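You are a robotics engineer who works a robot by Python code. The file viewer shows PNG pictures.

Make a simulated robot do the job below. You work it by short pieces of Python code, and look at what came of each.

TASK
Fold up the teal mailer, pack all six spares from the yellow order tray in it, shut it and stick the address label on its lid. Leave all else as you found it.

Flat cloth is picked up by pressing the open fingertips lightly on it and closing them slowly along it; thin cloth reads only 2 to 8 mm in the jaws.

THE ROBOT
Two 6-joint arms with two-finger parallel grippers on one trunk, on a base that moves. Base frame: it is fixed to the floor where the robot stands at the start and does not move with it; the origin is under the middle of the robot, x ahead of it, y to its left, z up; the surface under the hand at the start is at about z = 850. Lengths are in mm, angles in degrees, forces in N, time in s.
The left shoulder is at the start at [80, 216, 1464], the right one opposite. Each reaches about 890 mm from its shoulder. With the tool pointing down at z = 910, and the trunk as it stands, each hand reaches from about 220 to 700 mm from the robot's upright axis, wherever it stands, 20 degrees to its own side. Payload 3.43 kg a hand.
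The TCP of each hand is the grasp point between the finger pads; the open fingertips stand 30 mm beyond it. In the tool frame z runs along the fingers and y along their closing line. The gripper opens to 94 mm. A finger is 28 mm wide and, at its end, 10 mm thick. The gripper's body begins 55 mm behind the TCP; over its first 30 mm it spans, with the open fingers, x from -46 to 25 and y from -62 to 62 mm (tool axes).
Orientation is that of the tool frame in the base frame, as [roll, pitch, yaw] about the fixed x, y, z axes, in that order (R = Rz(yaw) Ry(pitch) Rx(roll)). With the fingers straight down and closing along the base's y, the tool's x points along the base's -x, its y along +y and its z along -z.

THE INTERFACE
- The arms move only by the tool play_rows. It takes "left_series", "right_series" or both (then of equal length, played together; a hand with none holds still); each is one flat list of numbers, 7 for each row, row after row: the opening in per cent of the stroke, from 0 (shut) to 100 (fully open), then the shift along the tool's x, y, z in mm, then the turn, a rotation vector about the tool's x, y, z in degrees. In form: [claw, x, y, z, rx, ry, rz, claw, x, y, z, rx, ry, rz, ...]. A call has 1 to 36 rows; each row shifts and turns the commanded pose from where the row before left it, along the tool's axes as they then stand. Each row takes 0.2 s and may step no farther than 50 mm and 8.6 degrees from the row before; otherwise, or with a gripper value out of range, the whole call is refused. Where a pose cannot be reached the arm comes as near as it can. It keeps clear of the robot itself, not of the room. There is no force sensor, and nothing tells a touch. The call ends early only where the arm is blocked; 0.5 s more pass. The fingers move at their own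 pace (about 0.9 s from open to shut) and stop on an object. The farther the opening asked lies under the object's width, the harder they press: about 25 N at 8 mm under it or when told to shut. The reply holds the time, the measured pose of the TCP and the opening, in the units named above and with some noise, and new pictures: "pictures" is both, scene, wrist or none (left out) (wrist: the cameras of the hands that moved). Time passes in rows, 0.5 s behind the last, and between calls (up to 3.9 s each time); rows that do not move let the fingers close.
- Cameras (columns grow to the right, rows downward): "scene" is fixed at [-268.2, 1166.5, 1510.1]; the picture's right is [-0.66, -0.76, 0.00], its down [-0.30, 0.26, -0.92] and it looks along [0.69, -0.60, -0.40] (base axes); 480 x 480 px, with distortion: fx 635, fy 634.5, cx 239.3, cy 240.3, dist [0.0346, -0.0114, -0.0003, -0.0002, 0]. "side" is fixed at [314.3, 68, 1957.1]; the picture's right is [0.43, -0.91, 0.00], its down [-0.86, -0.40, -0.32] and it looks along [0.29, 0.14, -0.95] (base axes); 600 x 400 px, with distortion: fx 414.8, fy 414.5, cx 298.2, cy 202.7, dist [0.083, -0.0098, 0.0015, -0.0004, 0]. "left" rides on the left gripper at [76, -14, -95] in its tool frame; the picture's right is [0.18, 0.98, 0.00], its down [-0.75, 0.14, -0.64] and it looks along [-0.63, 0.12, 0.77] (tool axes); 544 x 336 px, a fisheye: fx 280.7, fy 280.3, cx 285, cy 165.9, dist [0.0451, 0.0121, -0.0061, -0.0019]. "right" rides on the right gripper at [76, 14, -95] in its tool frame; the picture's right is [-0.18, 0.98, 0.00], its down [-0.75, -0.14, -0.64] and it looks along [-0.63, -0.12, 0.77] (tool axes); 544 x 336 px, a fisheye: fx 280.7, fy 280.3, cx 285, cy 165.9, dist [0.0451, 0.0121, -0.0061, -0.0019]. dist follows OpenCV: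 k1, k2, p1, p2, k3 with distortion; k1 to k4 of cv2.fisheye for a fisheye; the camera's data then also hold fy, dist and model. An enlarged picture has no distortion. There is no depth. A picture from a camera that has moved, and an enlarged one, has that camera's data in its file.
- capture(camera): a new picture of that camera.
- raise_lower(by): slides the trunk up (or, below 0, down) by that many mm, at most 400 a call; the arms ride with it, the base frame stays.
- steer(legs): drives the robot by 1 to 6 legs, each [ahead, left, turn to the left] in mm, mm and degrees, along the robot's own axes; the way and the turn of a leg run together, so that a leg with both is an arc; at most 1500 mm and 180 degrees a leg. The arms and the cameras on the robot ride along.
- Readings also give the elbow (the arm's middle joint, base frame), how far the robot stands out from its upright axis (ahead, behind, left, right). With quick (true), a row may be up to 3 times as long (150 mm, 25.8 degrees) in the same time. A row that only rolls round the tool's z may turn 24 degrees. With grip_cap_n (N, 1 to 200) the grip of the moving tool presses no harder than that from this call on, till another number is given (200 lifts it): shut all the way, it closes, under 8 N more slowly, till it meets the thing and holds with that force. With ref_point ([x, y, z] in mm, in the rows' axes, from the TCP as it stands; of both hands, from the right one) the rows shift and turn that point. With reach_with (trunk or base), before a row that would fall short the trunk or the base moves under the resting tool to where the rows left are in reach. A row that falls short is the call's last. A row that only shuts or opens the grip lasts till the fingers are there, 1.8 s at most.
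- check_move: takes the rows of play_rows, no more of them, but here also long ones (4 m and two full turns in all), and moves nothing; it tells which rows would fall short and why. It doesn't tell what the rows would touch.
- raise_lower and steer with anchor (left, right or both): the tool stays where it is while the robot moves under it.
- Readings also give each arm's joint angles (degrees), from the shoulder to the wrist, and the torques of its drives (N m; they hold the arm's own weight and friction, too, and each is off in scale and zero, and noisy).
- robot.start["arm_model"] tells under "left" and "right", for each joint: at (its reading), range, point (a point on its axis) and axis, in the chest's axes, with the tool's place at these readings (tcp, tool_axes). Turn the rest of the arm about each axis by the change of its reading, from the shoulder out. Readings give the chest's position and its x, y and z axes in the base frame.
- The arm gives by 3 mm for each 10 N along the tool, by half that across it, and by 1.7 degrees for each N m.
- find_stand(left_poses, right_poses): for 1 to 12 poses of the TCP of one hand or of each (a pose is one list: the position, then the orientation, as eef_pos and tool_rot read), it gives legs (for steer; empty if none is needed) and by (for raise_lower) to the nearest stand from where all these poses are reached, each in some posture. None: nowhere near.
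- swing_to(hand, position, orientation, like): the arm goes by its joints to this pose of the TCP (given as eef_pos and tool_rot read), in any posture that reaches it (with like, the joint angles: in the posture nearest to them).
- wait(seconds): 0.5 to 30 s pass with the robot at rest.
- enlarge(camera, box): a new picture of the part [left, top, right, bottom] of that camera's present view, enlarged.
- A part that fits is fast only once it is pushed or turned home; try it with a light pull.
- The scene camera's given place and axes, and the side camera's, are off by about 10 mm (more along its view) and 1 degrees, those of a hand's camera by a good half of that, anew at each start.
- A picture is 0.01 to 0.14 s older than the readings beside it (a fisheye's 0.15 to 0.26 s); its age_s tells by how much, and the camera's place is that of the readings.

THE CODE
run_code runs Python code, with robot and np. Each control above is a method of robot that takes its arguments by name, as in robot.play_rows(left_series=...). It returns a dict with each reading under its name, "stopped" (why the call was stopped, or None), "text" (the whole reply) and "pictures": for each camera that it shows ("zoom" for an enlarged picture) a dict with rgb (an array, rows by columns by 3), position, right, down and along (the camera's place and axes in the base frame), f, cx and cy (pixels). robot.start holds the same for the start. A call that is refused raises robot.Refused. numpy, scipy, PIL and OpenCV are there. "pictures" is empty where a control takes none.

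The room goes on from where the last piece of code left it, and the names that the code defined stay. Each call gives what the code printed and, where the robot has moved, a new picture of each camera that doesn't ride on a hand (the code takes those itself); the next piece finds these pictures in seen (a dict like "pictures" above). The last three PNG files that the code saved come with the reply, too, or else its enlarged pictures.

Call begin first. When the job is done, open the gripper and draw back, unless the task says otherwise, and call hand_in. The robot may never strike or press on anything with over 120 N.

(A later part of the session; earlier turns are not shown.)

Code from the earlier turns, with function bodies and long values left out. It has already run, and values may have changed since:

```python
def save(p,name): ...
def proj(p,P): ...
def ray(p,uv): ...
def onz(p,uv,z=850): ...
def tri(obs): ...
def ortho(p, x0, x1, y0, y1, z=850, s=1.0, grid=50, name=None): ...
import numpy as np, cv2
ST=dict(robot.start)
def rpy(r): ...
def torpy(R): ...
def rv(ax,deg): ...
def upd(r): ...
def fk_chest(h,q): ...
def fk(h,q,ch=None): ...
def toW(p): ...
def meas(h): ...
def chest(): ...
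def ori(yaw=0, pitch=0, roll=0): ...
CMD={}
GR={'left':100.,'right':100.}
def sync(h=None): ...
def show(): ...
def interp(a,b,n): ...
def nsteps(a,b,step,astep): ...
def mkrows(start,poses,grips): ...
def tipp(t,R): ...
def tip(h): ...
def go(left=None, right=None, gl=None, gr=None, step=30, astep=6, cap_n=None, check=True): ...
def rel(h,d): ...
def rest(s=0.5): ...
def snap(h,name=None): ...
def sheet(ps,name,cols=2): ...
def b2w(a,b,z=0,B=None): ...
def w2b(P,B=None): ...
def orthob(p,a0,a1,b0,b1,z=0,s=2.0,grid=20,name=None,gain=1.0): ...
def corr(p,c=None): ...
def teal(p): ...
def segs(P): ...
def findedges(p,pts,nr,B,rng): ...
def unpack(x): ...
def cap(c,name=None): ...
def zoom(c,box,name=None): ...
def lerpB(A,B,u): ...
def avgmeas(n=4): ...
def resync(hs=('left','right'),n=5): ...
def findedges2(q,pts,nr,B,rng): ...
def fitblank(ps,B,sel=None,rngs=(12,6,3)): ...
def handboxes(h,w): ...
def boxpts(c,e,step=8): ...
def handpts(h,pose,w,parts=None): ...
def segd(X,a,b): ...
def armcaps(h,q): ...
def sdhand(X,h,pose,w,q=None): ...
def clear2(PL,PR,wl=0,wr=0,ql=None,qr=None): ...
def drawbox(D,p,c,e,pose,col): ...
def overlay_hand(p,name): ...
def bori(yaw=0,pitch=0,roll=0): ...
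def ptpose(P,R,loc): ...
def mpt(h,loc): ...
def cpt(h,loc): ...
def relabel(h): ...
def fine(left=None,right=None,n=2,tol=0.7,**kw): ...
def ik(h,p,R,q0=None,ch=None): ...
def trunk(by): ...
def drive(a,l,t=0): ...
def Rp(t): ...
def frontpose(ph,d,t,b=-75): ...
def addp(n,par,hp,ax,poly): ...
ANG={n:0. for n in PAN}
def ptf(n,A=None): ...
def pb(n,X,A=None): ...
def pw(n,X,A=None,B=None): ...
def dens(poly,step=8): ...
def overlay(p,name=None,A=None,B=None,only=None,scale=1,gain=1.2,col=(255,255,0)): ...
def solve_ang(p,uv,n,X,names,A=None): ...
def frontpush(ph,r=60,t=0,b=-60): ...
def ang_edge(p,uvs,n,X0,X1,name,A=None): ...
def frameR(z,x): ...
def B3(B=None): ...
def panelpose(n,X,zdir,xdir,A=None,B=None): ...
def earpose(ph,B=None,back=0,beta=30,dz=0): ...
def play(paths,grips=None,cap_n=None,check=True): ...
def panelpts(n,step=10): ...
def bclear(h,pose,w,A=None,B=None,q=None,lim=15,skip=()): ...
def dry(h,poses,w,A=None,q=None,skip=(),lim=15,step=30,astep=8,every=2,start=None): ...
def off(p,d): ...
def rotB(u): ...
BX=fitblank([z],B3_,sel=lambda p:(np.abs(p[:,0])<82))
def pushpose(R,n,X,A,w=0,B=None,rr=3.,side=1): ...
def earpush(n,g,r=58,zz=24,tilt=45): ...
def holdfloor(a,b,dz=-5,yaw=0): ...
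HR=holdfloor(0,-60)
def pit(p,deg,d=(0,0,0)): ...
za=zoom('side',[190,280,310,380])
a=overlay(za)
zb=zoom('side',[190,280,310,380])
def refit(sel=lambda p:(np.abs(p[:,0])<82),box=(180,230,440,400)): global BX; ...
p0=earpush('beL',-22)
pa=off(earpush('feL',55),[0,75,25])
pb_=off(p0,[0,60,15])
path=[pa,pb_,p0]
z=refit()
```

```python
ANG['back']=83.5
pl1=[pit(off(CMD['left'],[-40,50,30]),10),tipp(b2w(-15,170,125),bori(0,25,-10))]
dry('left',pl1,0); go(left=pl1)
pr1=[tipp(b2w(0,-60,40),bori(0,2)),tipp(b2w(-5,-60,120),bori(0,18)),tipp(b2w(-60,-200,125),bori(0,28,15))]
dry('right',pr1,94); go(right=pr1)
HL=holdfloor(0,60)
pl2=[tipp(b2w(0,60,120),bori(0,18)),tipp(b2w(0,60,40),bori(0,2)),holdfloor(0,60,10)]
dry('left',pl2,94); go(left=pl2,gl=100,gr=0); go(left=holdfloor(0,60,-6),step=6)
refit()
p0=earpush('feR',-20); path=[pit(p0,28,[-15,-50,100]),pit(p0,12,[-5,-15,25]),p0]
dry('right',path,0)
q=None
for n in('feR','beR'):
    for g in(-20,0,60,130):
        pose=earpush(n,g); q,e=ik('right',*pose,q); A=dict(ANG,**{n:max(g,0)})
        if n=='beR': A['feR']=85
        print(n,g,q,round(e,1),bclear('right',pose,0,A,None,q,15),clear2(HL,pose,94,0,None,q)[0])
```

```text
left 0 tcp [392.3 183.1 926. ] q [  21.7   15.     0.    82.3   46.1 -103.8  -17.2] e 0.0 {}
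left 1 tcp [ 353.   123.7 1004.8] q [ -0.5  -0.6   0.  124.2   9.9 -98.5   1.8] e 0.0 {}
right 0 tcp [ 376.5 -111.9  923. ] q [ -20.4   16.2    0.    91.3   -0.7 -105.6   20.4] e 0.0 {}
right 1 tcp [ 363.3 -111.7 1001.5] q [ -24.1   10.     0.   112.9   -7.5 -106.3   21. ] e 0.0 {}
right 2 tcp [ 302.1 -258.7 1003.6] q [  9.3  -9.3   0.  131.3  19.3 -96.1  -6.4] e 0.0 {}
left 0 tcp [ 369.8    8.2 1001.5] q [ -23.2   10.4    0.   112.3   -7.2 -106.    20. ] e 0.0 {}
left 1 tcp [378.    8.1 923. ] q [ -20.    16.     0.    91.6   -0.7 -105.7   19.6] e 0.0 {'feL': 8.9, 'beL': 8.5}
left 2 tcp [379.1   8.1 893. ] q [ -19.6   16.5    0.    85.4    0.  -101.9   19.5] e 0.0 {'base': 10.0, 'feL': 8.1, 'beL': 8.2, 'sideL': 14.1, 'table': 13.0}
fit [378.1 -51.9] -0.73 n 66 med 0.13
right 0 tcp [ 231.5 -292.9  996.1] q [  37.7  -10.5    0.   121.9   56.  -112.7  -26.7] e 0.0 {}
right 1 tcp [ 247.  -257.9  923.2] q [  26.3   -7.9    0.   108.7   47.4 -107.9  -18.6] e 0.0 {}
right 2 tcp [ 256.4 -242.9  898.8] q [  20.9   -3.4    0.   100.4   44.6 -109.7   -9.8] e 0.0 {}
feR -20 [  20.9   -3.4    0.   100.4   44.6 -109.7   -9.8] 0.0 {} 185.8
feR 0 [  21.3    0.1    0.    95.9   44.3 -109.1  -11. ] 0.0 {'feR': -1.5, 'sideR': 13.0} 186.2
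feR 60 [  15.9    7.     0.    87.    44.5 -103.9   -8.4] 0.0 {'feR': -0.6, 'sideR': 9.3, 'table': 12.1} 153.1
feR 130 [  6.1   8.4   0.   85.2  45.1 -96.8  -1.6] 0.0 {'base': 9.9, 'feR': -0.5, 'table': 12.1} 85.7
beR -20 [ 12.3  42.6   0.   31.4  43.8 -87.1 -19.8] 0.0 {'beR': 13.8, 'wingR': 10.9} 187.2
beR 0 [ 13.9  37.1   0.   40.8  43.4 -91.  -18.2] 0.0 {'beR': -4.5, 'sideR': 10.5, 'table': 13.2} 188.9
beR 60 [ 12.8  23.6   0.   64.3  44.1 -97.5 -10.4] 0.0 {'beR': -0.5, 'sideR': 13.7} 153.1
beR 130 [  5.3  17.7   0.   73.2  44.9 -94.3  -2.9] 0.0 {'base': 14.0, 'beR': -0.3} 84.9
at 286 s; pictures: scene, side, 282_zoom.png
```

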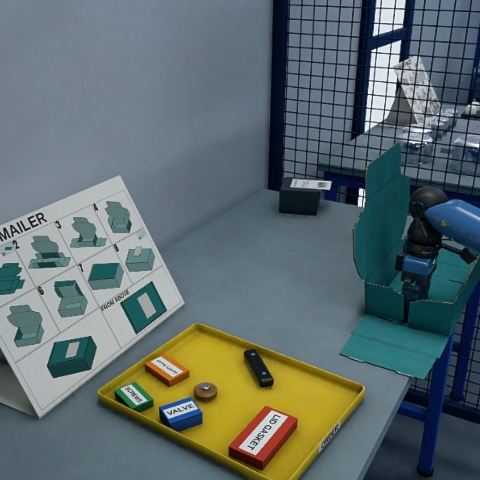

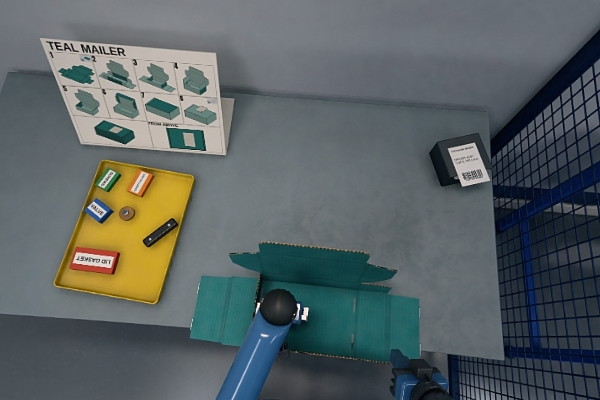

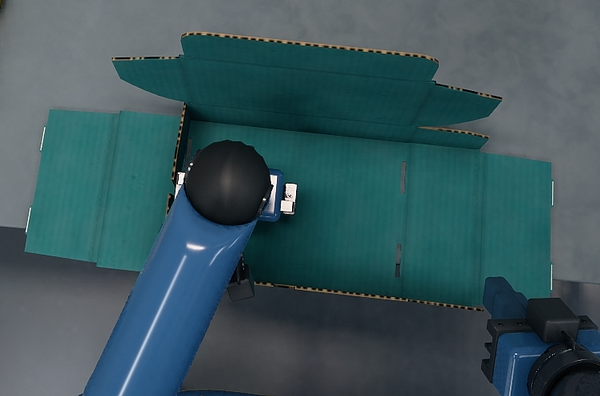

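```python
go(right=path)
play({'right':[earpush('feR',g) for g in np.arange(-15,130.1,5)]})
play({'right':[earpush('feR',g) for g in (120,110,100,85,70,55)]})
ANG['feR']=85; z=refit()
p0=earpush('beR',-22); pa=off(earpush('feR',55),[0,-55,20]); pb_=off(p0,[0,-42,12])
path=[pa,pb_,p0]; dry('right',path,0)
go(right=path)
play({'right':[earpush('beR',g) for g in np.arange(-15,130.1,5)]}); show()
play({'right':[earpush('beR',g) for g in (120,110,100,85,70,55)]})
ANG['beR']=85; z=refit(); overlay(z,'a.png',scale=1.5); overlay(cap('right'),'b.png',scale=1.5)
```

```text
fit [378.2 -52. ] -0.69 n 61 med 0.18
right 0 tcp [ 325.1 -292.5  910.3] q [  24.     9.6    0.    87.    44.  -111.5  -12.5] e 0.0 {}
right 1 tcp [ 499.3 -287.4  907.7] q [ 16.3  45.5   0.   27.8  42.8 -89.3 -23. ] e 0.0 {'beR': 0.8}
right 2 tcp [ 499.3 -245.4  895.7] q [ 12.3  42.7   0.   31.   43.8 -86.9 -19.9] e 0.0 {'wingR': 10.1}
left tcp [382.4   7.1 882.8] tip [382.5   7.1 852.8] err [ 3.4 -1.   5.8] rerr [-0.  -0.2  0.5] w 93.2 q [-19.7  17.    0.   82.9  -0.1 -99.6  20. ]
right tcp [ 403.6 -165.6  897.4] tip [ 403.8 -144.4  876.2] err [-1.9  1.9  2.5] rerr [ 0.1 -0.1  0.3] w 0.1 q [  5.2  17.    0.   74.5  45.1 -94.9  -2.8]
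chest [-133.5  -47.8 1405.5] t 306.1 stopped None
fit [378.2 -52.1] -0.72 n 60 med 0.16
at 308 s; pictures: scene, side, a.png, b.png
```

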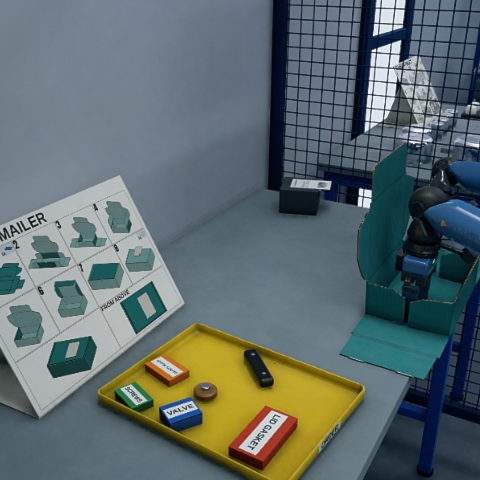

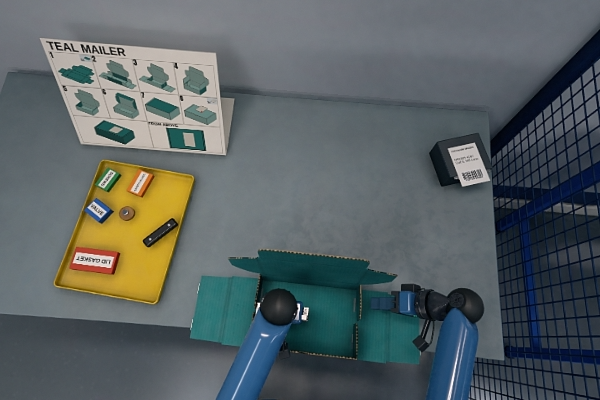

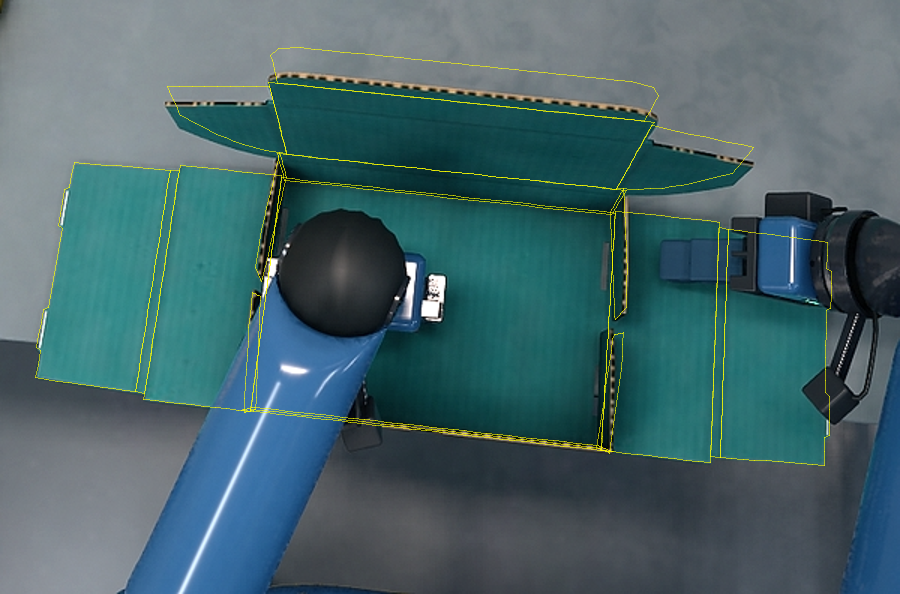

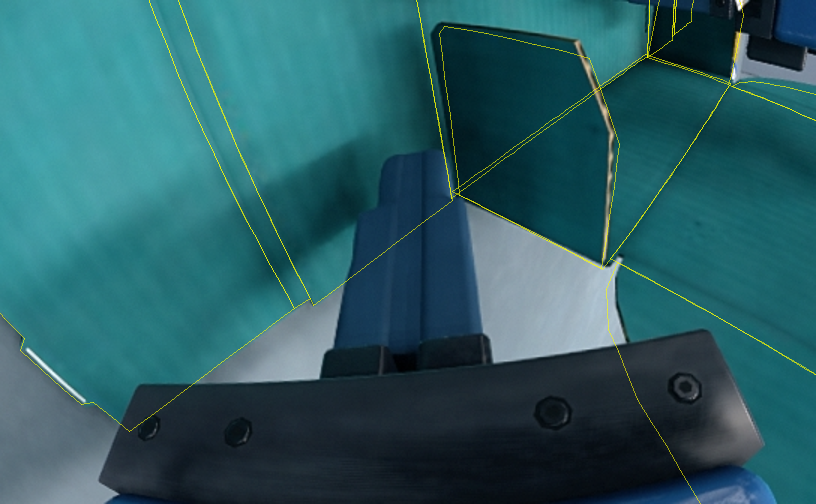

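```python
ANG.update(back=87,feR=90.5)
go(left=holdfloor(0,60,10),right=off(CMD['right'],[-20,-30,0]))
trunk(90); show()
def sidelift(s,ph,ta,pitch=60,r=66,ang=None):
    # closed finger pitched forward, tip centre at a=ta; its ramp carries the panel's front edge
    R=bori(0,pitch); n='side'+s; sg=1 if s=='L' else -1
    A=dict(ANG,**{n:ph}); Rp_,t=ptf(n,A); N=B3()@Rp_@np.array([0,0,1.])
    X=pw(n,np.array([-85.5,sg*(127.5+r),-3.]),A); nl=R.T@N
    lx=11*np.tanh(nl[0]/.15); ly=8*np.tanh(nl[1]/.15); nn=np.array([nl[0],nl[1],0]); nn=nn/np.linalg.norm(nn)
    loc=np.array([lx,ly,30-ta])+3*nn
    return ptpose(X,R,loc)
HL=holdfloor(0,55,-7)
q=None
for ph,ta in((-12,20),(0,20),(15,20),(30,22),(45,25),(60,28),(75,30),(90,30)):
    pose=sidelift('R',ph,ta); q,e=ik('right',*pose,q); A=dict(ANG,sideR=max(ph,0))
    print(ph,w2b(pose[0]+30*pose[1][:,2]),q,round(e,1),bclear('right',pose,0,A,None,q,20),clear2(HL,pose,94,0,None,q)[0])
p0=sidelift('R',-14,20)
path=[tipp(b2w(-60,-230,110),bori(0,35,15)),tipp(b2w(-125,-200,50),bori(0,60)),off(p0,[-40,0,0]),p0]
dry('right',path,0)
```

```text
trunk None [-132.5  -49.4 1495.3]
left tcp [380.6   4.9 981.4] tip [380.7   4.9 951.4] err [ 1.7 -3.  -1.6] rerr [-0.1 -0.1  0.5] w 93.3 q [ -19.8   16.8    0.    84.8    0.  -101.4   20.2]
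right tcp [ 408.1 -267.9  986.2] tip [ 408.2 -246.6  965.1] err [-1.   0.6  1.6] rerr [ 0.2 -0.   0.3] w 0.1 q [  17.1   21.6    0.    67.6   43.7 -101.5  -13. ]
chest [-132.5  -49.4 1495.3] t 310.2 stopped None
-12 [ -75.1 -184.   -38.7] [-12.9 -19.4   0.   75.1  72.1  11.8 -65.2] 0.0 {'sideR': 10.8, 'stripR': 15.3, 'innerR': 19.5} 166.5
0 [ -75.2 -193.5  -25.1] [ -9.4 -21.2   0.   79.4  80.    8.4 -75.1] 0.0 {'sideR': -0.2, 'stripR': 2.6, 'innerR': 8.6} 168.9
15 [ -75.1 -200.    -7.9] [  -7.   -23.     0.    84.4  103.6    6.4 -100.1] 0.0 {'sideR': 0.1, 'stripR': 4.4, 'innerR': 6.2} 168.7
30 [ -73.2 -195.1    7.5] [  -8.8  -24.1    0.    88.3  120.1    8.9 -115.9] 0.0 {'sideR': 0.0, 'stripR': 6.5, 'innerR': 9.8} 159.3
45 [ -70.3 -185.5   20.4] [ -12.   -24.5    0.    91.2  124.4   12.7 -118.9] 0.0 {'sideR': -0.4, 'stripR': 7.7, 'innerR': 11.7} 146.8
60 [ -67.4 -172.5   30.3] [ -16.2  -24.4    0.    93.2  124.2   17.1 -117.1] 0.0 {'sideR': -0.8, 'stripR': 7.8, 'innerR': 13.3} 132.1
75 [ -64.8 -157.    37.7] [ -20.8  -23.9    0.    94.4  122.9   21.7 -114. ] 0.0 {'front': 15.0, 'feR': 15.0, 'sideR': -2.7, 'stripR': 6.9, 'innerR': 13.0} 115.7
90 [ -59.5 -140.    49.5] [ -25.2  -23.1    0.    96.2  124.2   26.6 -113.9] 0.0 {'front': -2.0, 'feR': -2.0, 'sideR': -4.0, 'stripR': -3.7, 'innerR': 2.6} 97.8
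right 0 tcp [ 298.6 -288.8  986.7] q [ 16.8 -16.7   0.  115.4  25.5 -70.6 -23.9] e 0.0 {}
right 1 tcp [ 224.7 -250.1  918. ] q [-10.5 -34.6   0.  102.1 -49.4 -12.1  54.1] e 0.0 {}
right 2 tcp [ 234.8 -233.7  827.1] q [ -17.5  -24.1    0.    77.3 -109.8  -16.2  119.6] e 0.0 {}
right 3 tcp [ 274.8 -233.7  827.1] q [ -13.3  -19.1    0.    74.4 -109.   -12.3  116.2] e 0.0 {'sideR': 12.5}
at 310 s; pictures: scene, side
```

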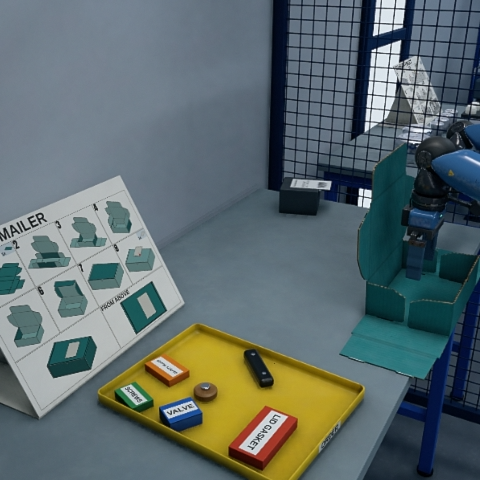

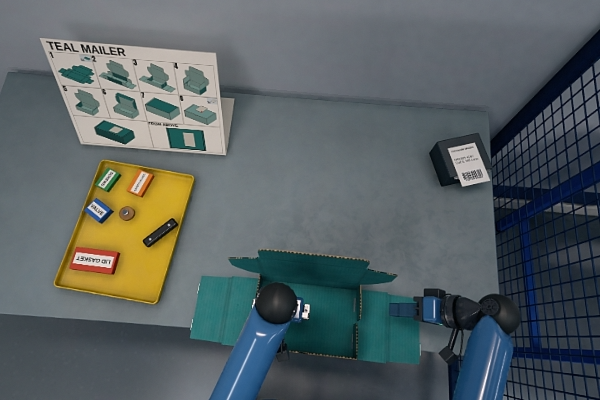

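```python
def sidelift(s,ph,ta,pitch=40,r=62):
    R=bori(0,pitch); n='side'+s; sg=1 if s=='L' else -1
    A=dict(ANG,**{n:ph}); Rp_,t=ptf(n,A); N=B3()@Rp_@np.array([0,0,1.])
    X=pw(n,np.array([-85.5,sg*(127.5+r),-3.]),A); nl=R.T@N
    lx=11*np.tanh(nl[0]/.15); ly=8*np.tanh(nl[1]/.15); nn=np.array([nl[0],nl[1],0]); nn=nn/np.linalg.norm(nn)
    loc=np.array([lx,ly,30-ta])+3*nn
    return ptpose(X,R,loc)
def sideface(s,ph,a=-45,pitch=30,roll=15,r=55):
    sg=1 if s=='L' else -1
    return pushpose(bori(0,pitch,-sg*roll),'side'+s,(a,sg*(127.5+r)),dict(ANG,**{'side'+s:ph}))
q=None
seq=[(ph,sidelift('R',ph,ta)) for ph,ta in((-12,22),(0,22),(15,22),(30,22),(45,24),(60,26),(70,28))]+[(ph,sideface('R',ph)) for ph in(70,80,89)]
for ph,pose in seq:
    q,e=ik('right',*pose,q); A=dict(ANG,sideR=max(ph,0))
    print(ph,w2b(pose[0]+30*pose[1][:,2]),q,round(e,1),bclear('right',pose,0,A,None,q,20),clear2(HL,pose,94,0,None,q)[0])
p0=sidelift('R',-14,22)
path=[tipp(b2w(-60,-230,110),bori(0,30,15)),tipp(b2w(-130,-200,40),bori(0,40)),off(p0,[-40,0,0]),p0]
dry('right',path,0)
```

```text
-12 [ -82.  -179.8  -41.6] [-11.1 -18.7   0.   87.6 -14.4 -30.2  21.2] 0.0 {'sideR': 6.6, 'stripR': 14.3} 150.0
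0 [ -82.1 -189.5  -28.8] [ -8.4 -19.9   0.   91.  -10.4 -31.8  15.4] 0.0 {'sideR': -0.5, 'stripR': 6.1, 'innerR': 11.9} 154.7
15 [ -81.9 -196.4  -12.6] [ -6.4 -21.1   0.   95.   -7.4 -34.3  11.2] 0.0 {'sideR': -0.7, 'stripR': 5.0, 'innerR': 7.2} 157.5
30 [ -81.5 -191.9    2.9] [ -7.7 -21.8   0.   98.5  -8.3 -37.2  12.6] 0.0 {'sideR': -1.2, 'stripR': 6.6, 'innerR': 8.6} 150.9
45 [ -79.7 -182.9   14.8] [-10.1 -22.    0.  100.8 -10.3 -39.8  15.8] 0.0 {'sideR': -0.5, 'stripR': 7.3, 'innerR': 10.9} 140.8
60 [ -77.8 -170.6   24. ] [-13.4 -21.7   0.  102.4 -12.9 -42.2  20.1] 0.0 {'sideR': -0.9, 'stripR': 8.0, 'innerR': 12.3} 127.9
70 [ -75.6 -161.    28. ] [-15.8 -21.2   0.  102.8 -14.8 -43.6  23.1] 0.0 {'front': 19.0, 'feR': 19.0, 'sideR': -2.0, 'stripR': 7.4, 'innerR': 12.0} 118.1
70 [ -50.4 -156.5   40.1] [ -0.2 -13.7   0.  102.3  17.2 -59.7  -8.6] 0.0 {'sideR': -5.1, 'stripR': -6.1, 'innerR': -7.9} 130.4
80 [ -47.6 -147.5   44.9] [ -2.2 -13.3   0.  102.8  16.  -60.   -6.1] 0.0 {'front': 15.7, 'feR': 11.1, 'sideR': -1.8, 'stripR': -2.0, 'innerR': -6.3} 121.6
89 [ -43.2 -138.9   49. ] [ -3.9 -12.6   0.  103.   15.  -60.3  -4. ] 0.0 {'front': 10.8, 'feR': 2.7, 'sideR': -0.6, 'stripR': 1.9, 'innerR': -8.2} 112.7
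right 0 tcp [ 300.8 -288.9  988.1] q [ 15.7 -14.    0.  115.1  22.9 -76.9 -20.1] e 0.0 {}
right 1 tcp [ 226.4 -250.2  916. ] q [ -7.1 -31.    0.  110.8  -7.2 -40.2  11.1] e 0.0 {}
right 2 tcp [ 234.8 -229.6  832.3] q [-14.  -24.1   0.   90.7 -19.  -28.8  27.8] e 0.0 {}
right 3 tcp [ 274.8 -229.6  832.3] q [-11.4 -18.6   0.   87.1 -14.9 -29.9  21.8] e 0.0 {'sideR': 7.9}
at 310 s; pictures: none, as the robot has not moved
```

```python
go(left=holdfloor(0,55,12),right=path[0]); go(left=HL,step=6)
go(right=path[1:],step=20); refit()
phs=np.arange(-10,83.1,3); play({'right':[sidelift('R',p,np.interp(p,[30,70],[22,27])) for p in phs]}); show()
ANG['sideR']=83; a=overlay(cap('right'),scale=1.2); b=overlay(zoom('side',[310,260,430,380]))
play({'right':[sidelift('R',p,24) for p in(75,65,55,45,35)]}); rest()
ANG['sideR']=50; c=overlay(cap('right'),scale=1.2); d=overlay(zoom('side',[310,260,430,380])); sheet([a,b,c,d],'a.png')
```

```text
fit [378.1 -52.2] -0.7 n 71 med 0.14
left tcp [383.5   1.1 883.5] tip [383.7   1.1 853.5] err [ 4.6 -1.8  7.5] rerr [-0.  -0.3  1.2] w 93.3 q [-20.3  19.1   0.   63.5  -0.1 -82.4  21.4]
right tcp [ 284.2 -198.8  913.5] tip [ 303.5 -199.   890.6] err [-0.5 -0.2  1.9] rerr [-0.1 -0.1  0.1] w 0.1 q [-18.7 -20.7   0.  104.2 -16.6 -46.2  26.2]
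chest [-134.6  -49.2 1495.2] t 322.9 stopped None
at 325 s; pictures: scene, side, a.png
```

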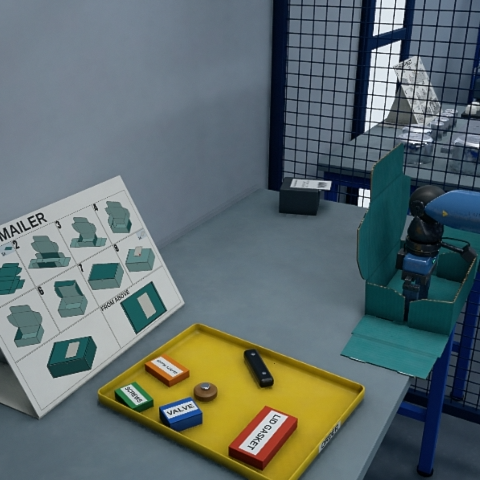

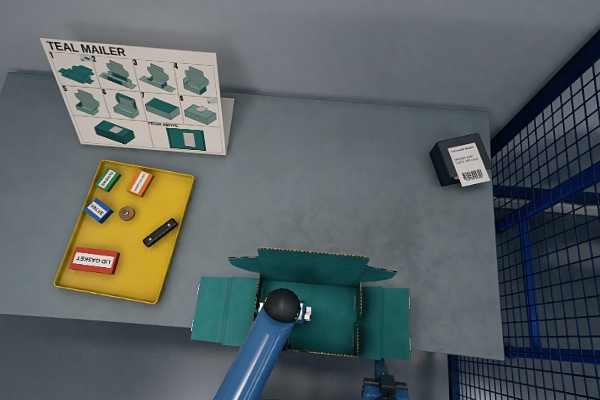

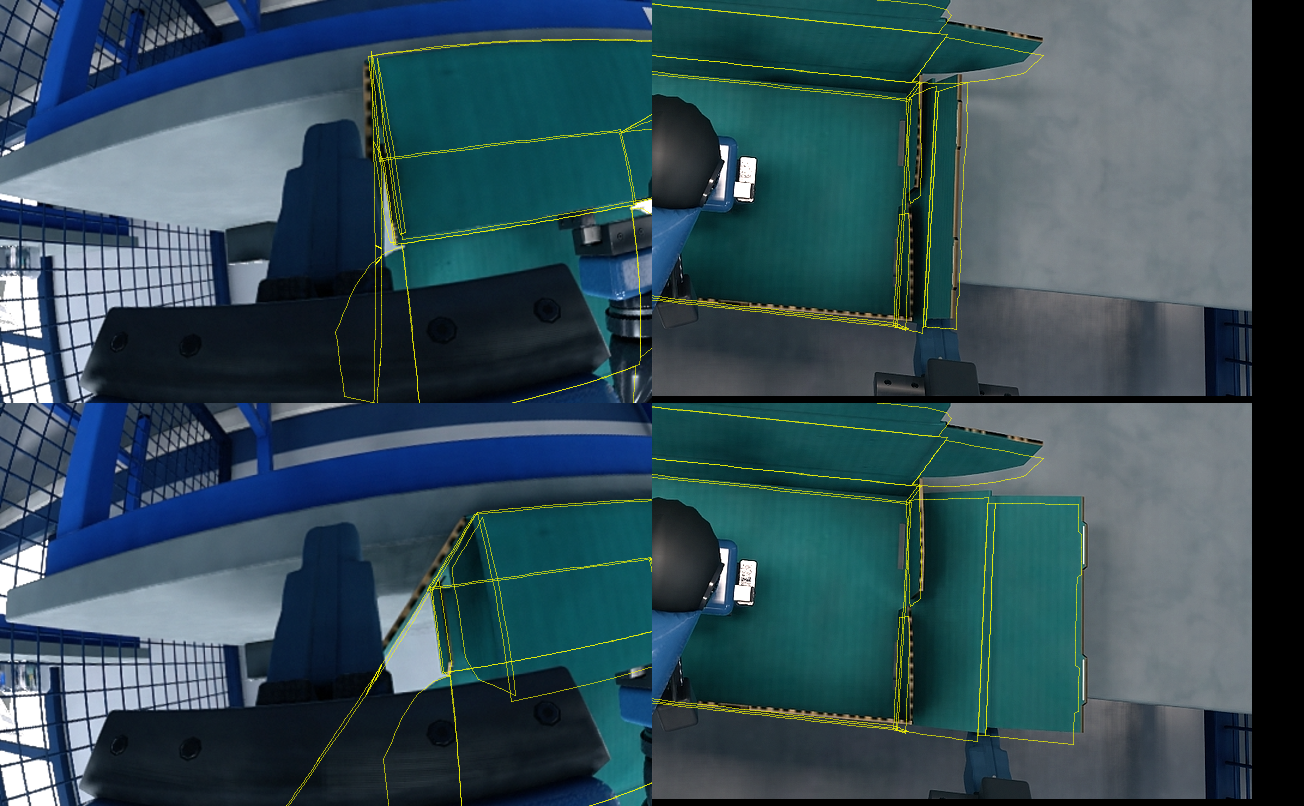

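```python
selL=lambda p:(np.abs(p[:,0])<82)&(p[:,1]>-126)
BX['th']+=1.0; z=refit(selL); overlay(z,'a.png',scale=1.5)
def rollpose(s,side,psi,tau,w,rho=55,a=0,pitch=0):
    sg=1 if s=='L' else -1; R=bori(0,pitch,-sg*tau)
    A=dict(ANG,**{'side'+s:side,'strip'+s:psi/2,'inner'+s:psi/2}); Rp_,t=ptf('inner'+s,A); N=B3()@Rp_@np.array([0,0,1.]); nl=R.T@N
    ny=-sg*nl[1]; nz=nl[2]
    if ny>0.05: loc=np.array([0,w/2+6+4*ny,26+4*nz])
    else: loc=np.array([0,w/2,30.])
    loc[1]*=-sg
    return ptpose(pw('inner'+s,np.array([a,sg*(213+rho),-3.]),A),R,loc),A
SEQ=[(36,0,30,71),(52,0,30,71),(62,6,28,71),(72,13,25,71),(82,22,22,71),(90,32,18,71),(90,45,15,71),(90,60,15,71),(90,75,15,71),(90,90,15,71),(90,105,15,66),(90,120,12,59),(90,135,8,50),(90,150,3,39),(90,165,0,27)]
q=None
for sd,ps,ta,w in SEQ:
    pose,A=rollpose('R',sd,ps,ta,w); q,e=ik('right',*pose,q)
    if sd<50: A['sideR']=50
    o=w2b(pose[0]+pose[1]@np.array([0,-w/2,30]))
    print(sd,ps,'outer tip',o,q,round(e,1),bclear('right',pose,w,A,None,q,14),clear2(HL,pose,94,w,None,q)[0])
p0=rollpose('R',*SEQ[0])[0]
path=[off(CMD['right'],[-45,-20,0]),tipp(b2w(-135,-290,100),bori(0,25,15)),pit(p0,8,[0,-15,25]),p0]
dry('right',path,71)
```

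```text
fit [380.9 -53.1] 0.28 n 47 med 0.16
36 0 outer tip [  -0.  -309.1   34.7] [ 22.1  20.6   0.   65.   27.6 -97.4 -22.2] 0.0 {} 232.7
52 0 outer tip [   0.  -283.    63.9] [  19.1   18.1    0.    74.    28.7 -101.8  -16.4] 0.0 {'innerR': -2.7} 206.7
62 6 outer tip [  -0.  -259.1   83.4] [  15.4   16.3    0.    80.7   27.6 -103.8  -11.1] 0.0 {'innerR': 0.2} 183.1
72 13 outer tip [  -0.  -231.5   98.2] [  10.5   14.8    0.    86.1   25.4 -104.8   -5.7] 0.0 {'innerR': 0.5} 156.1
82 22 outer tip [   0.  -200.   105.4] [   5.    13.9    0.    89.2   22.6 -104.4   -0.4] 0.0 {'innerR': 0.4} 125.0
90 32 outer tip [   0.  -173.1  105.7] [  -0.6   13.6    0.    90.3   18.5 -103.4    4.2] 0.0 {'innerR': -0.0} 95.9
90 45 outer tip [  -0.  -163.2  102.5] [  -3.5   13.7    0.    89.9   15.4 -102.5    6.2] 0.0 {'innerR': -0.6} 83.3
90 60 outer tip [  -0.  -152.5   91.5] [  -4.9   13.6    0.    88.1   15.2 -100.3    7. ] 0.0 {'innerR': -0.8} 69.9
90 75 outer tip [  -0.  -139.1   79.9] [ -6.7  13.7   0.   85.9  15.1 -97.8   8.1] 0.0 {'sideR': 10.4, 'stripR': 10.4, 'innerR': 0.0} 54.8
90 90 outer tip [   0.  -136.1   65.1] [ -7.1  13.6   0.   83.3  15.  -95.2   7.8] 0.0 {'feR': 9.8, 'beR': 3.1, 'sideR': 7.3, 'stripR': 9.9, 'innerR': 0.6} 51.6
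90 105 outer tip [  -0.  -132.2   51.4] [ -7.2  13.7   0.   80.6  14.9 -92.6   7.3] 0.0 {'feR': 6.2, 'beR': -1.1, 'sideR': 4.5, 'stripR': 9.7, 'innerR': 1.0} 52.6
90 120 outer tip [  -0.  -130.8   42. ] [ -8.6  14.    0.   78.6  11.9 -91.    8.1] 0.0 {'feR': 4.7, 'beR': -1.7, 'sideR': 2.7, 'stripR': 9.0, 'innerR': 1.3} 57.1
90 135 outer tip [   0.  -130.6   34.9] [-10.1  14.4   0.   76.8   7.9 -90.    9.4] 0.0 {'feR': 4.3, 'beR': -2.7, 'sideR': 1.9, 'stripR': 7.4, 'innerR': 1.4} 56.1
90 150 outer tip [   0.  -130.9   29.9] [-12.   15.    0.   75.    3.  -89.5  11.1] 0.0 {'feR': 4.7, 'beR': -2.5, 'sideR': 2.3, 'stripR': 4.3, 'innerR': 1.4} 52.9
90 165 outer tip [   0.  -131.9   25.2] [-12.7  15.3   0.   73.6   0.  -89.   11.8] 0.0 {'feR': 5.5, 'beR': -1.6, 'sideR': 2.9, 'stripR': 2.9, 'innerR': 1.4} 52.0
right 0 tcp [ 231.5 -260.3  882.1] q [ -3.1 -28.4   0.  103.   -3.6 -34.7   5.4] e 0.0 {'sideR': 12.7}
right 1 tcp [ 235.1 -351.5  979.3] q [ 33.3 -16.6   0.  117.   26.3 -88.2 -35.4] e 0.0 {}
right 2 tcp [ 378.7 -361.4  956.2] q [ 25.2  16.4   0.   75.4  30.4 -98.  -25.5] e 0.0 {}
right 3 tcp [ 382.3 -346.4  931.4] q [ 22.1  20.6   0.   65.   27.6 -97.4 -22.2] e 0.0 {}
at 325 s; pictures: a.png
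```

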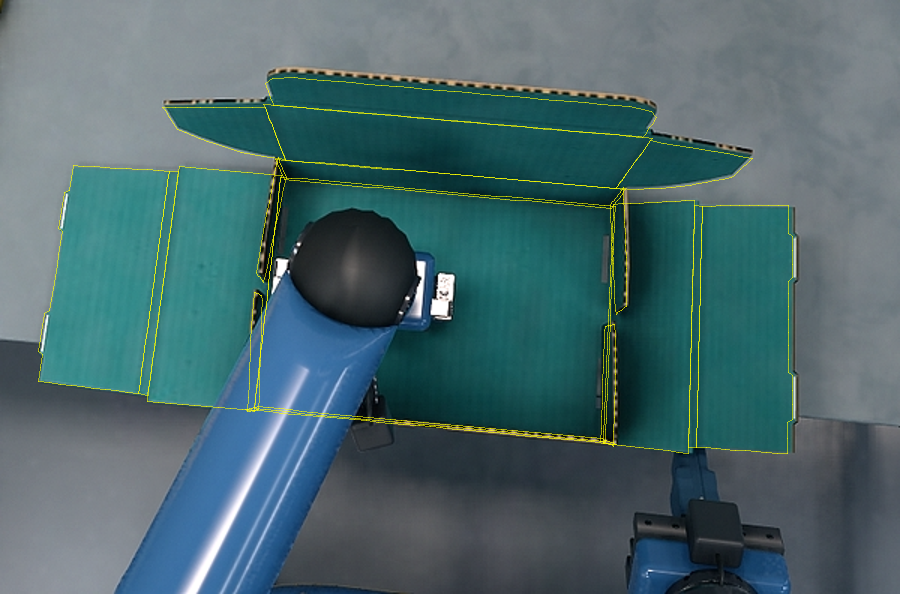

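```python
go(right=path,gr=71/0.94,step=25)
go(right=[rollpose('R',*s)[0] for s in SEQ[1:9]],step=7,astep=3); show()
A=rollpose('R',*SEQ[8])[1]; ANG.update(A); ANG.update(feR=90,beR=90)
overlay(cap('right'),'a.png',scale=1.6); overlay(zoom('side',[290,250,420,380]),'b.png',scale=1.4)
```

```text
NOTE ["right hand out of reach, approached as far as the arm can: row 6 (row 6: the arm would meet the robot's body; short by 22.0 mm and 4.0 degrees)"]
STOPPED None
left tcp [383.5   1.1 883.5] tip [383.6   1.1 853.5] err [ 4.6 -1.8  7.5] rerr [-0.  -0.2  1.1] w 93.3 q [-20.4  19.1   0.   63.5  -0.1 -82.4  21.3]
right tcp [ 230.9 -304.8  929.4] tip [ 247.1 -301.   904.4] err [-151.5   41.6   -2. ] rerr [-21.8 -32.4  -7.3] w 71.3 q [ 20.  -26.2   0.  113.3  20.9 -60.1 -28.3]
chest [-134.5  -49.1 1495.2] t 326.3 stopped None
Traceback (most recent call last):
  File "code58", line 2, in <module>
    go(right=path,gr=71/0.94,step=25)
    ~~^^^^^^^^^^^^^^^^^^^^^^^^^^^^^^^
  File "code40", line 27, in play
    raise RuntimeError('stopped')
RuntimeError: stopped
at 326 s; pictures: scene, side
```

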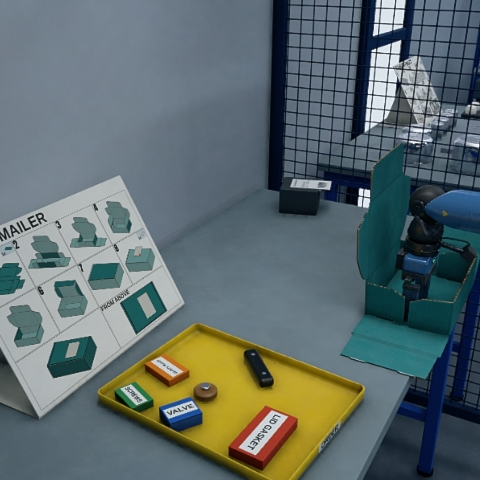

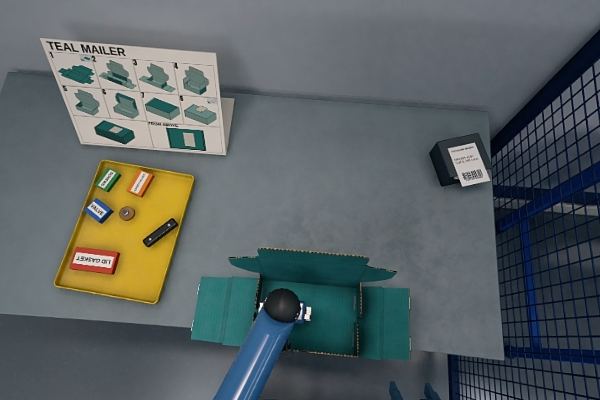

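```python
def chk(h,poses,step=30,astep=6):
    cur=CMD[h]; ps=[]
    for t in poses: ps+=interp(cur,t,nsteps(cur,t,step,astep)); cur=t
    if len(ps)>36:
        ps=[ps[int(round(i))] for i in np.linspace(0,len(ps)-1,36)]
    r=robot.check_move(**{h+'_series':mkrows(CMD[h],ps,[GR[h]]*len(ps))}); print('CHECK',r['text'][:400])
path=[tipp(b2w(-108,-270,58),bori(0,24,15)),tipp(b2w(-80,-298,62),bori(0,14,24)),off(p0,[0,-12,8]),p0]
dry('right',path,71); chk('right',path+[rollpose('R',*s)[0] for s in SEQ[1:]])
```

```text
right 0 tcp [ 262.5 -331.4  937.5] q [ 26.  -14.1   0.  107.7  24.5 -79.9 -31.5] e 0.0 {}
right 1 tcp [ 295.8 -363.7  941.6] q [ 30.    0.1   0.   94.7  27.6 -95.4 -31.4] e 0.0 {}
right 2 tcp [ 382.3 -358.4  939.4] q [ 23.4  21.3   0.   65.5  27.5 -99.1 -22.8] e 0.0 {}
right 3 tcp [ 382.3 -346.4  931.4] q [ 22.1  20.6   0.   65.   27.6 -97.5 -22.2] e 0.0 {}
CHECK every row is in reach
at 326 s; pictures: scene, side
```

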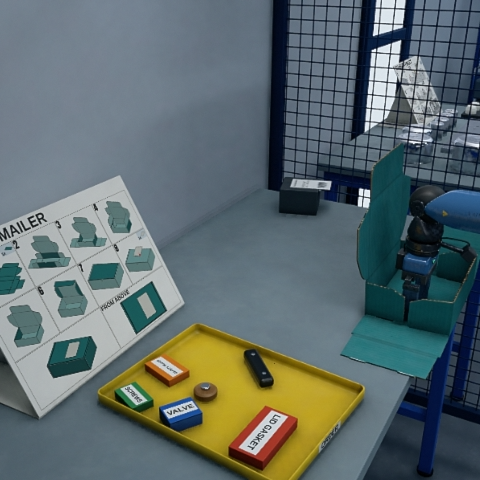

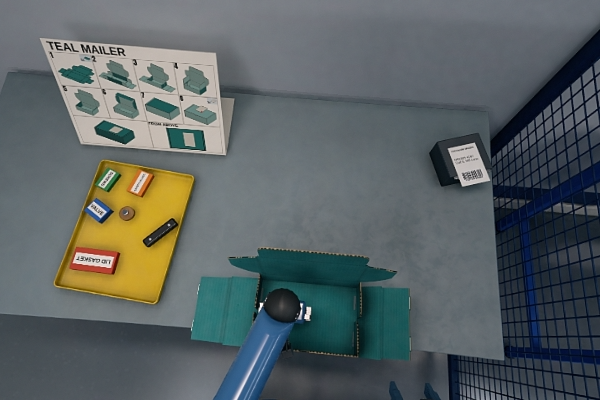

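```python
go(right=path,gr=71/0.94,step=25)
go(right=[rollpose('R',*s)[0] for s in SEQ[1:9]],step=7,astep=3); show()
A=rollpose('R',*SEQ[8])[1]; ANG.update(A); ANG.update(feR=90,beR=90)
overlay(cap('right'),'a.png',scale=1.6); overlay(zoom('side',[290,250,420,380]),'b.png',scale=1.4)
```

```text
left tcp [383.5   1.  883.5] tip [383.6   1.  853.5] err [ 4.6 -1.9  7.5] rerr [-0.  -0.2  0.9] w 93.3 q [-20.4  19.1   0.   63.5  -0.1 -82.4  21.1]
right tcp [ 382.5 -165.5  973.2] tip [ 382.4 -157.5  944.3] err [1.  0.1 2.2] rerr [ 0.5  0.1 -0.1] w 71.0 q [ -6.5  13.6   0.   86.3  15.5 -98.1   8.1]
chest [-134.4  -49.2 1495.2] t 336.2 stopped None
at 336 s; pictures: scene, side, a.png, b.png
```

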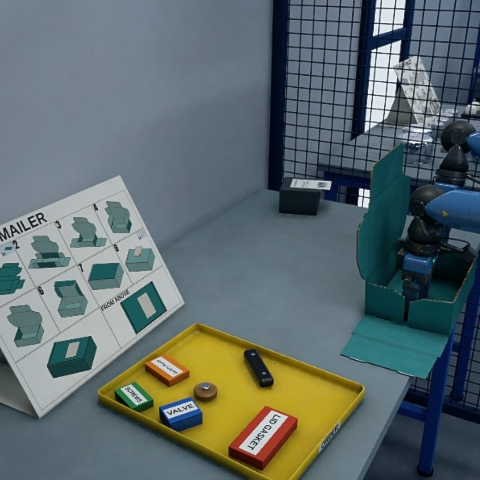

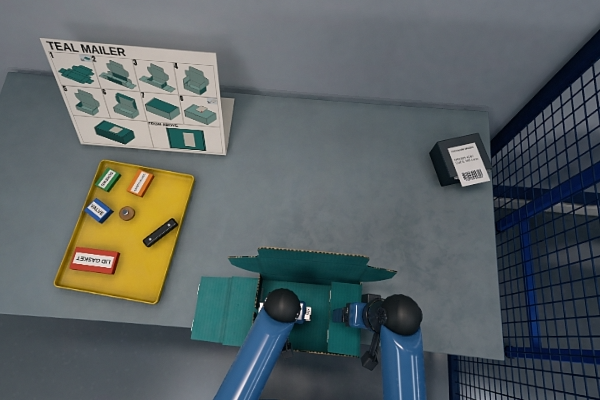

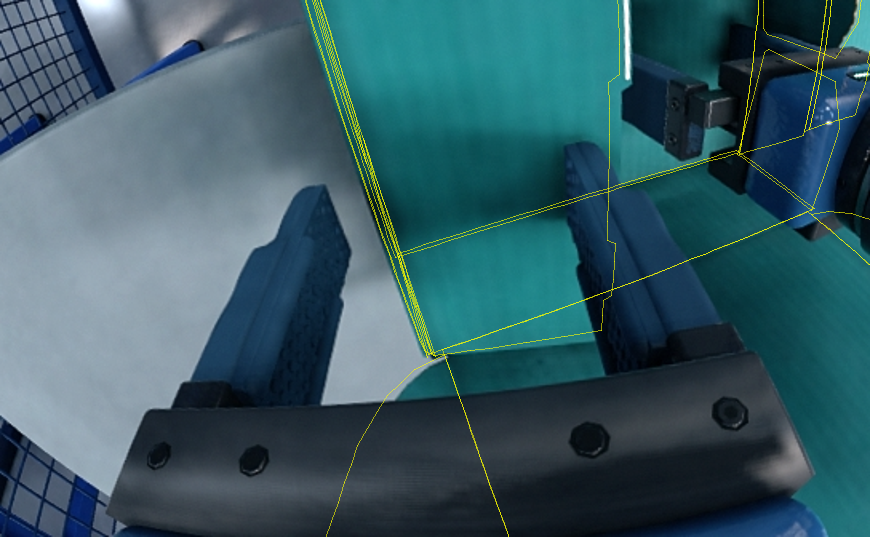

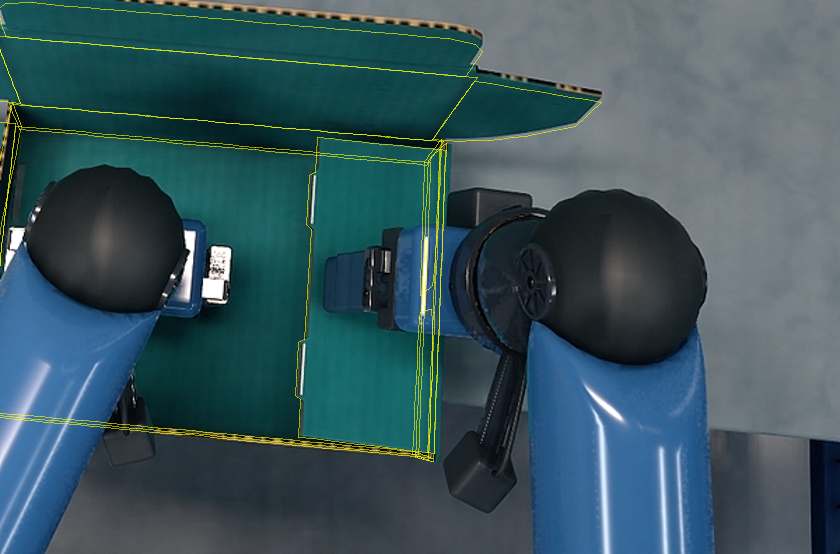

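```python
def rollrows(s,ws,extra=0):
    W_=[x[3] for x in SEQ[9:]][::-1]; PS=[x[1] for x in SEQ[9:]][::-1]; TA=[x[2] for x in SEQ[9:]][::-1]
    out=[];G=[]
    for w in ws:
        ps=np.interp(w,W_,PS); ta=np.interp(w,W_,TA); out.append(rollpose(s,90,ps,ta,w)[0]); G.append(w/0.94)
    return out,G
go(right=rollpose('R',*SEQ[9])[0],step=6)
ps_,G=rollrows('R',np.arange(67.8,38,-3.2)); play({'right':ps_},{'right':G}); show()
A=rollpose('R',*SEQ[13])[1]; ANG.update(A)
overlay(cap('right'),'a.png',scale=1.6); overlay(zoom('side',[290,250,420,380]),'b.png',scale=1.4); overlay(cap('left'),'c.png',scale=1.6)
```

```text
left tcp [383.5   1.  883.5] tip [383.6   1.  853.5] err [ 4.6 -1.9  7.5] rerr [-0.  -0.2  0.9] w 93.3 q [-20.3  19.1   0.   63.5  -0.1 -82.3  21.1]
right tcp [ 382.9 -166.   918.7] tip [ 382.9 -164.5  888.7] err [1.5 0.1 4.8] rerr [-0.1  0.1  0.1] w 39.8 q [-12.1  15.    0.   76.    2.9 -90.5  11.1]
chest [-134.9  -49.3 1495.2] t 339.4 stopped None
at 339 s; pictures: scene, side, a.png, b.png, c.png
```

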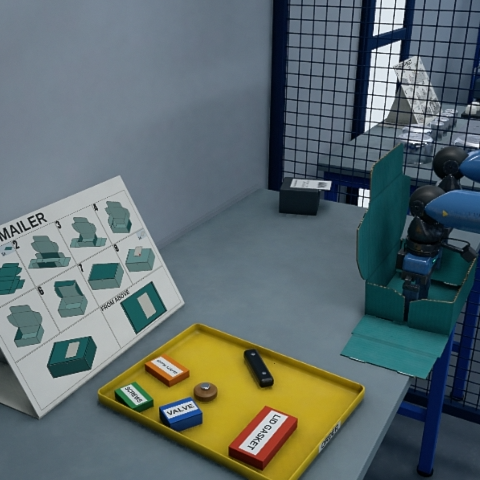

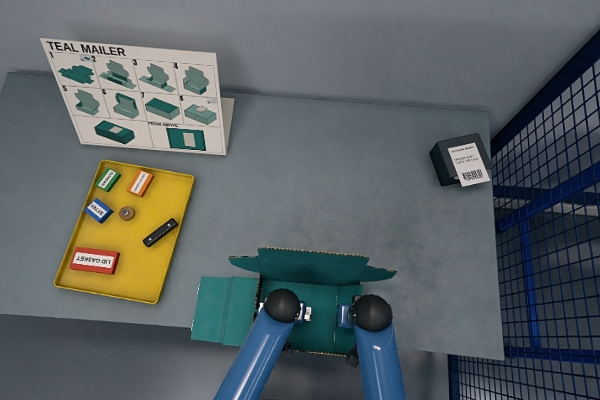

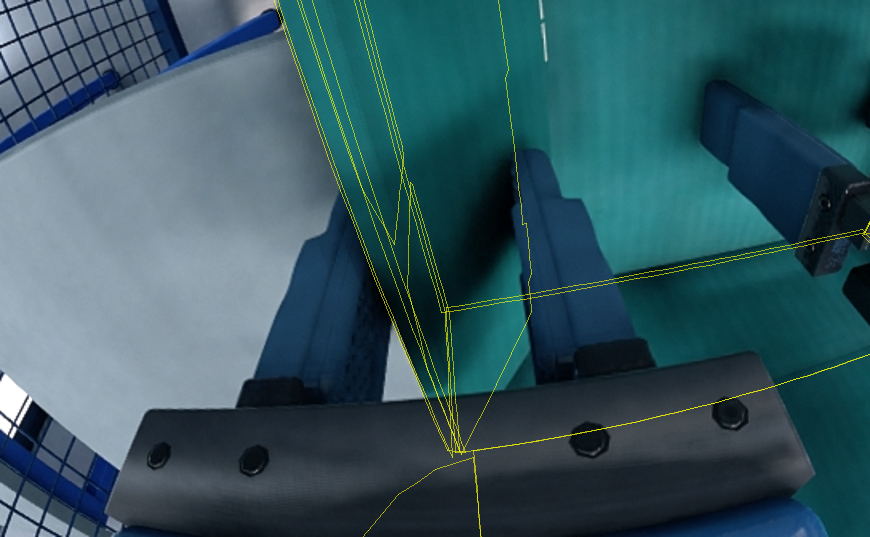

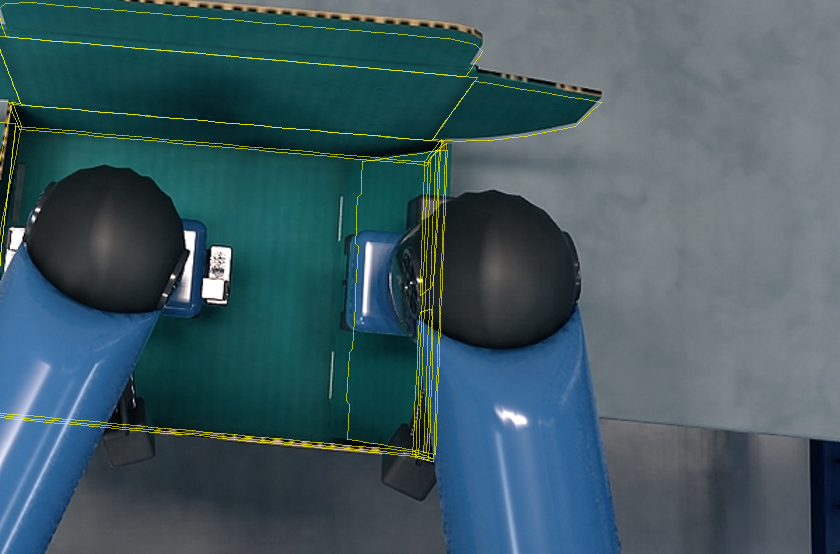

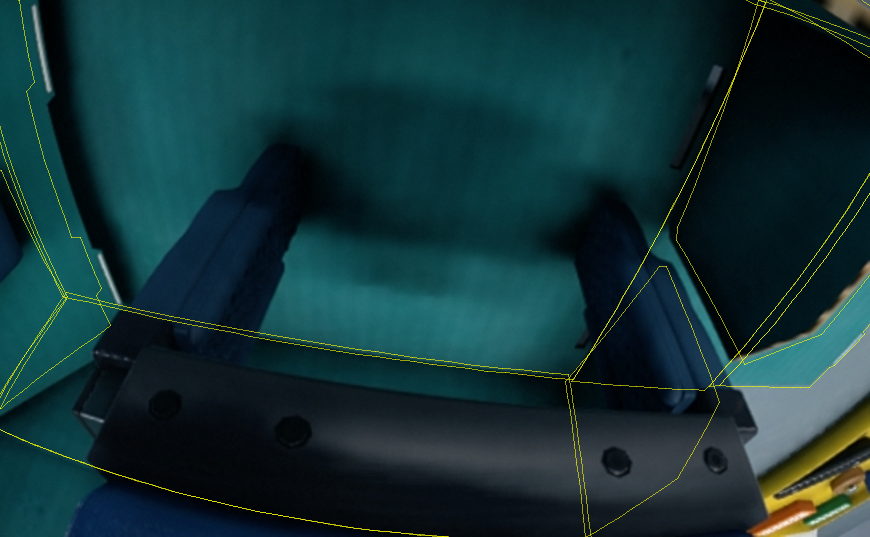

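```python
SEQ=SEQ[:15]+[(90,175,0,17.5),(90,180,0,14)]
ps_,G=rollrows('R',np.arange(35.8,22,-3.2)); play({'right':ps_},{'right':G}); show(); print(ST['right_joint torques'])
A=rollpose('R',90,165,0,20)[1]; ANG.update(A)
overlay(cap('right'),'a.png',scale=1.6); zoom('side',[320,275,390,370],'b.png'); zoom('left',[0,0,140,220],'c.png')
```

```text
left tcp [383.4   1.  883.5] tip [383.6   1.  853.5] err [ 4.5 -1.9  7.5] rerr [-0.  -0.5  0.7] w 93.3 q [-20.3  19.2   0.   63.4  -0.1 -82.2  21.1]
right tcp [ 383.5 -172.7  914.2] tip [ 383.6 -172.5  884.2] err [2.  0.7 7.3] rerr [ 0.3 -0.2  0.1] w 25.7 q [-12.4  15.1   0.   75.    0.3 -89.9  11.5]
chest [-135.3  -48.9 1494.2] t 340.5 stopped None
[-0.14, 7.11, 0.76, 2.89, 0.35, 0.07, -0.1]
at 341 s; pictures: scene, side, a.png, b.png, c.png
```

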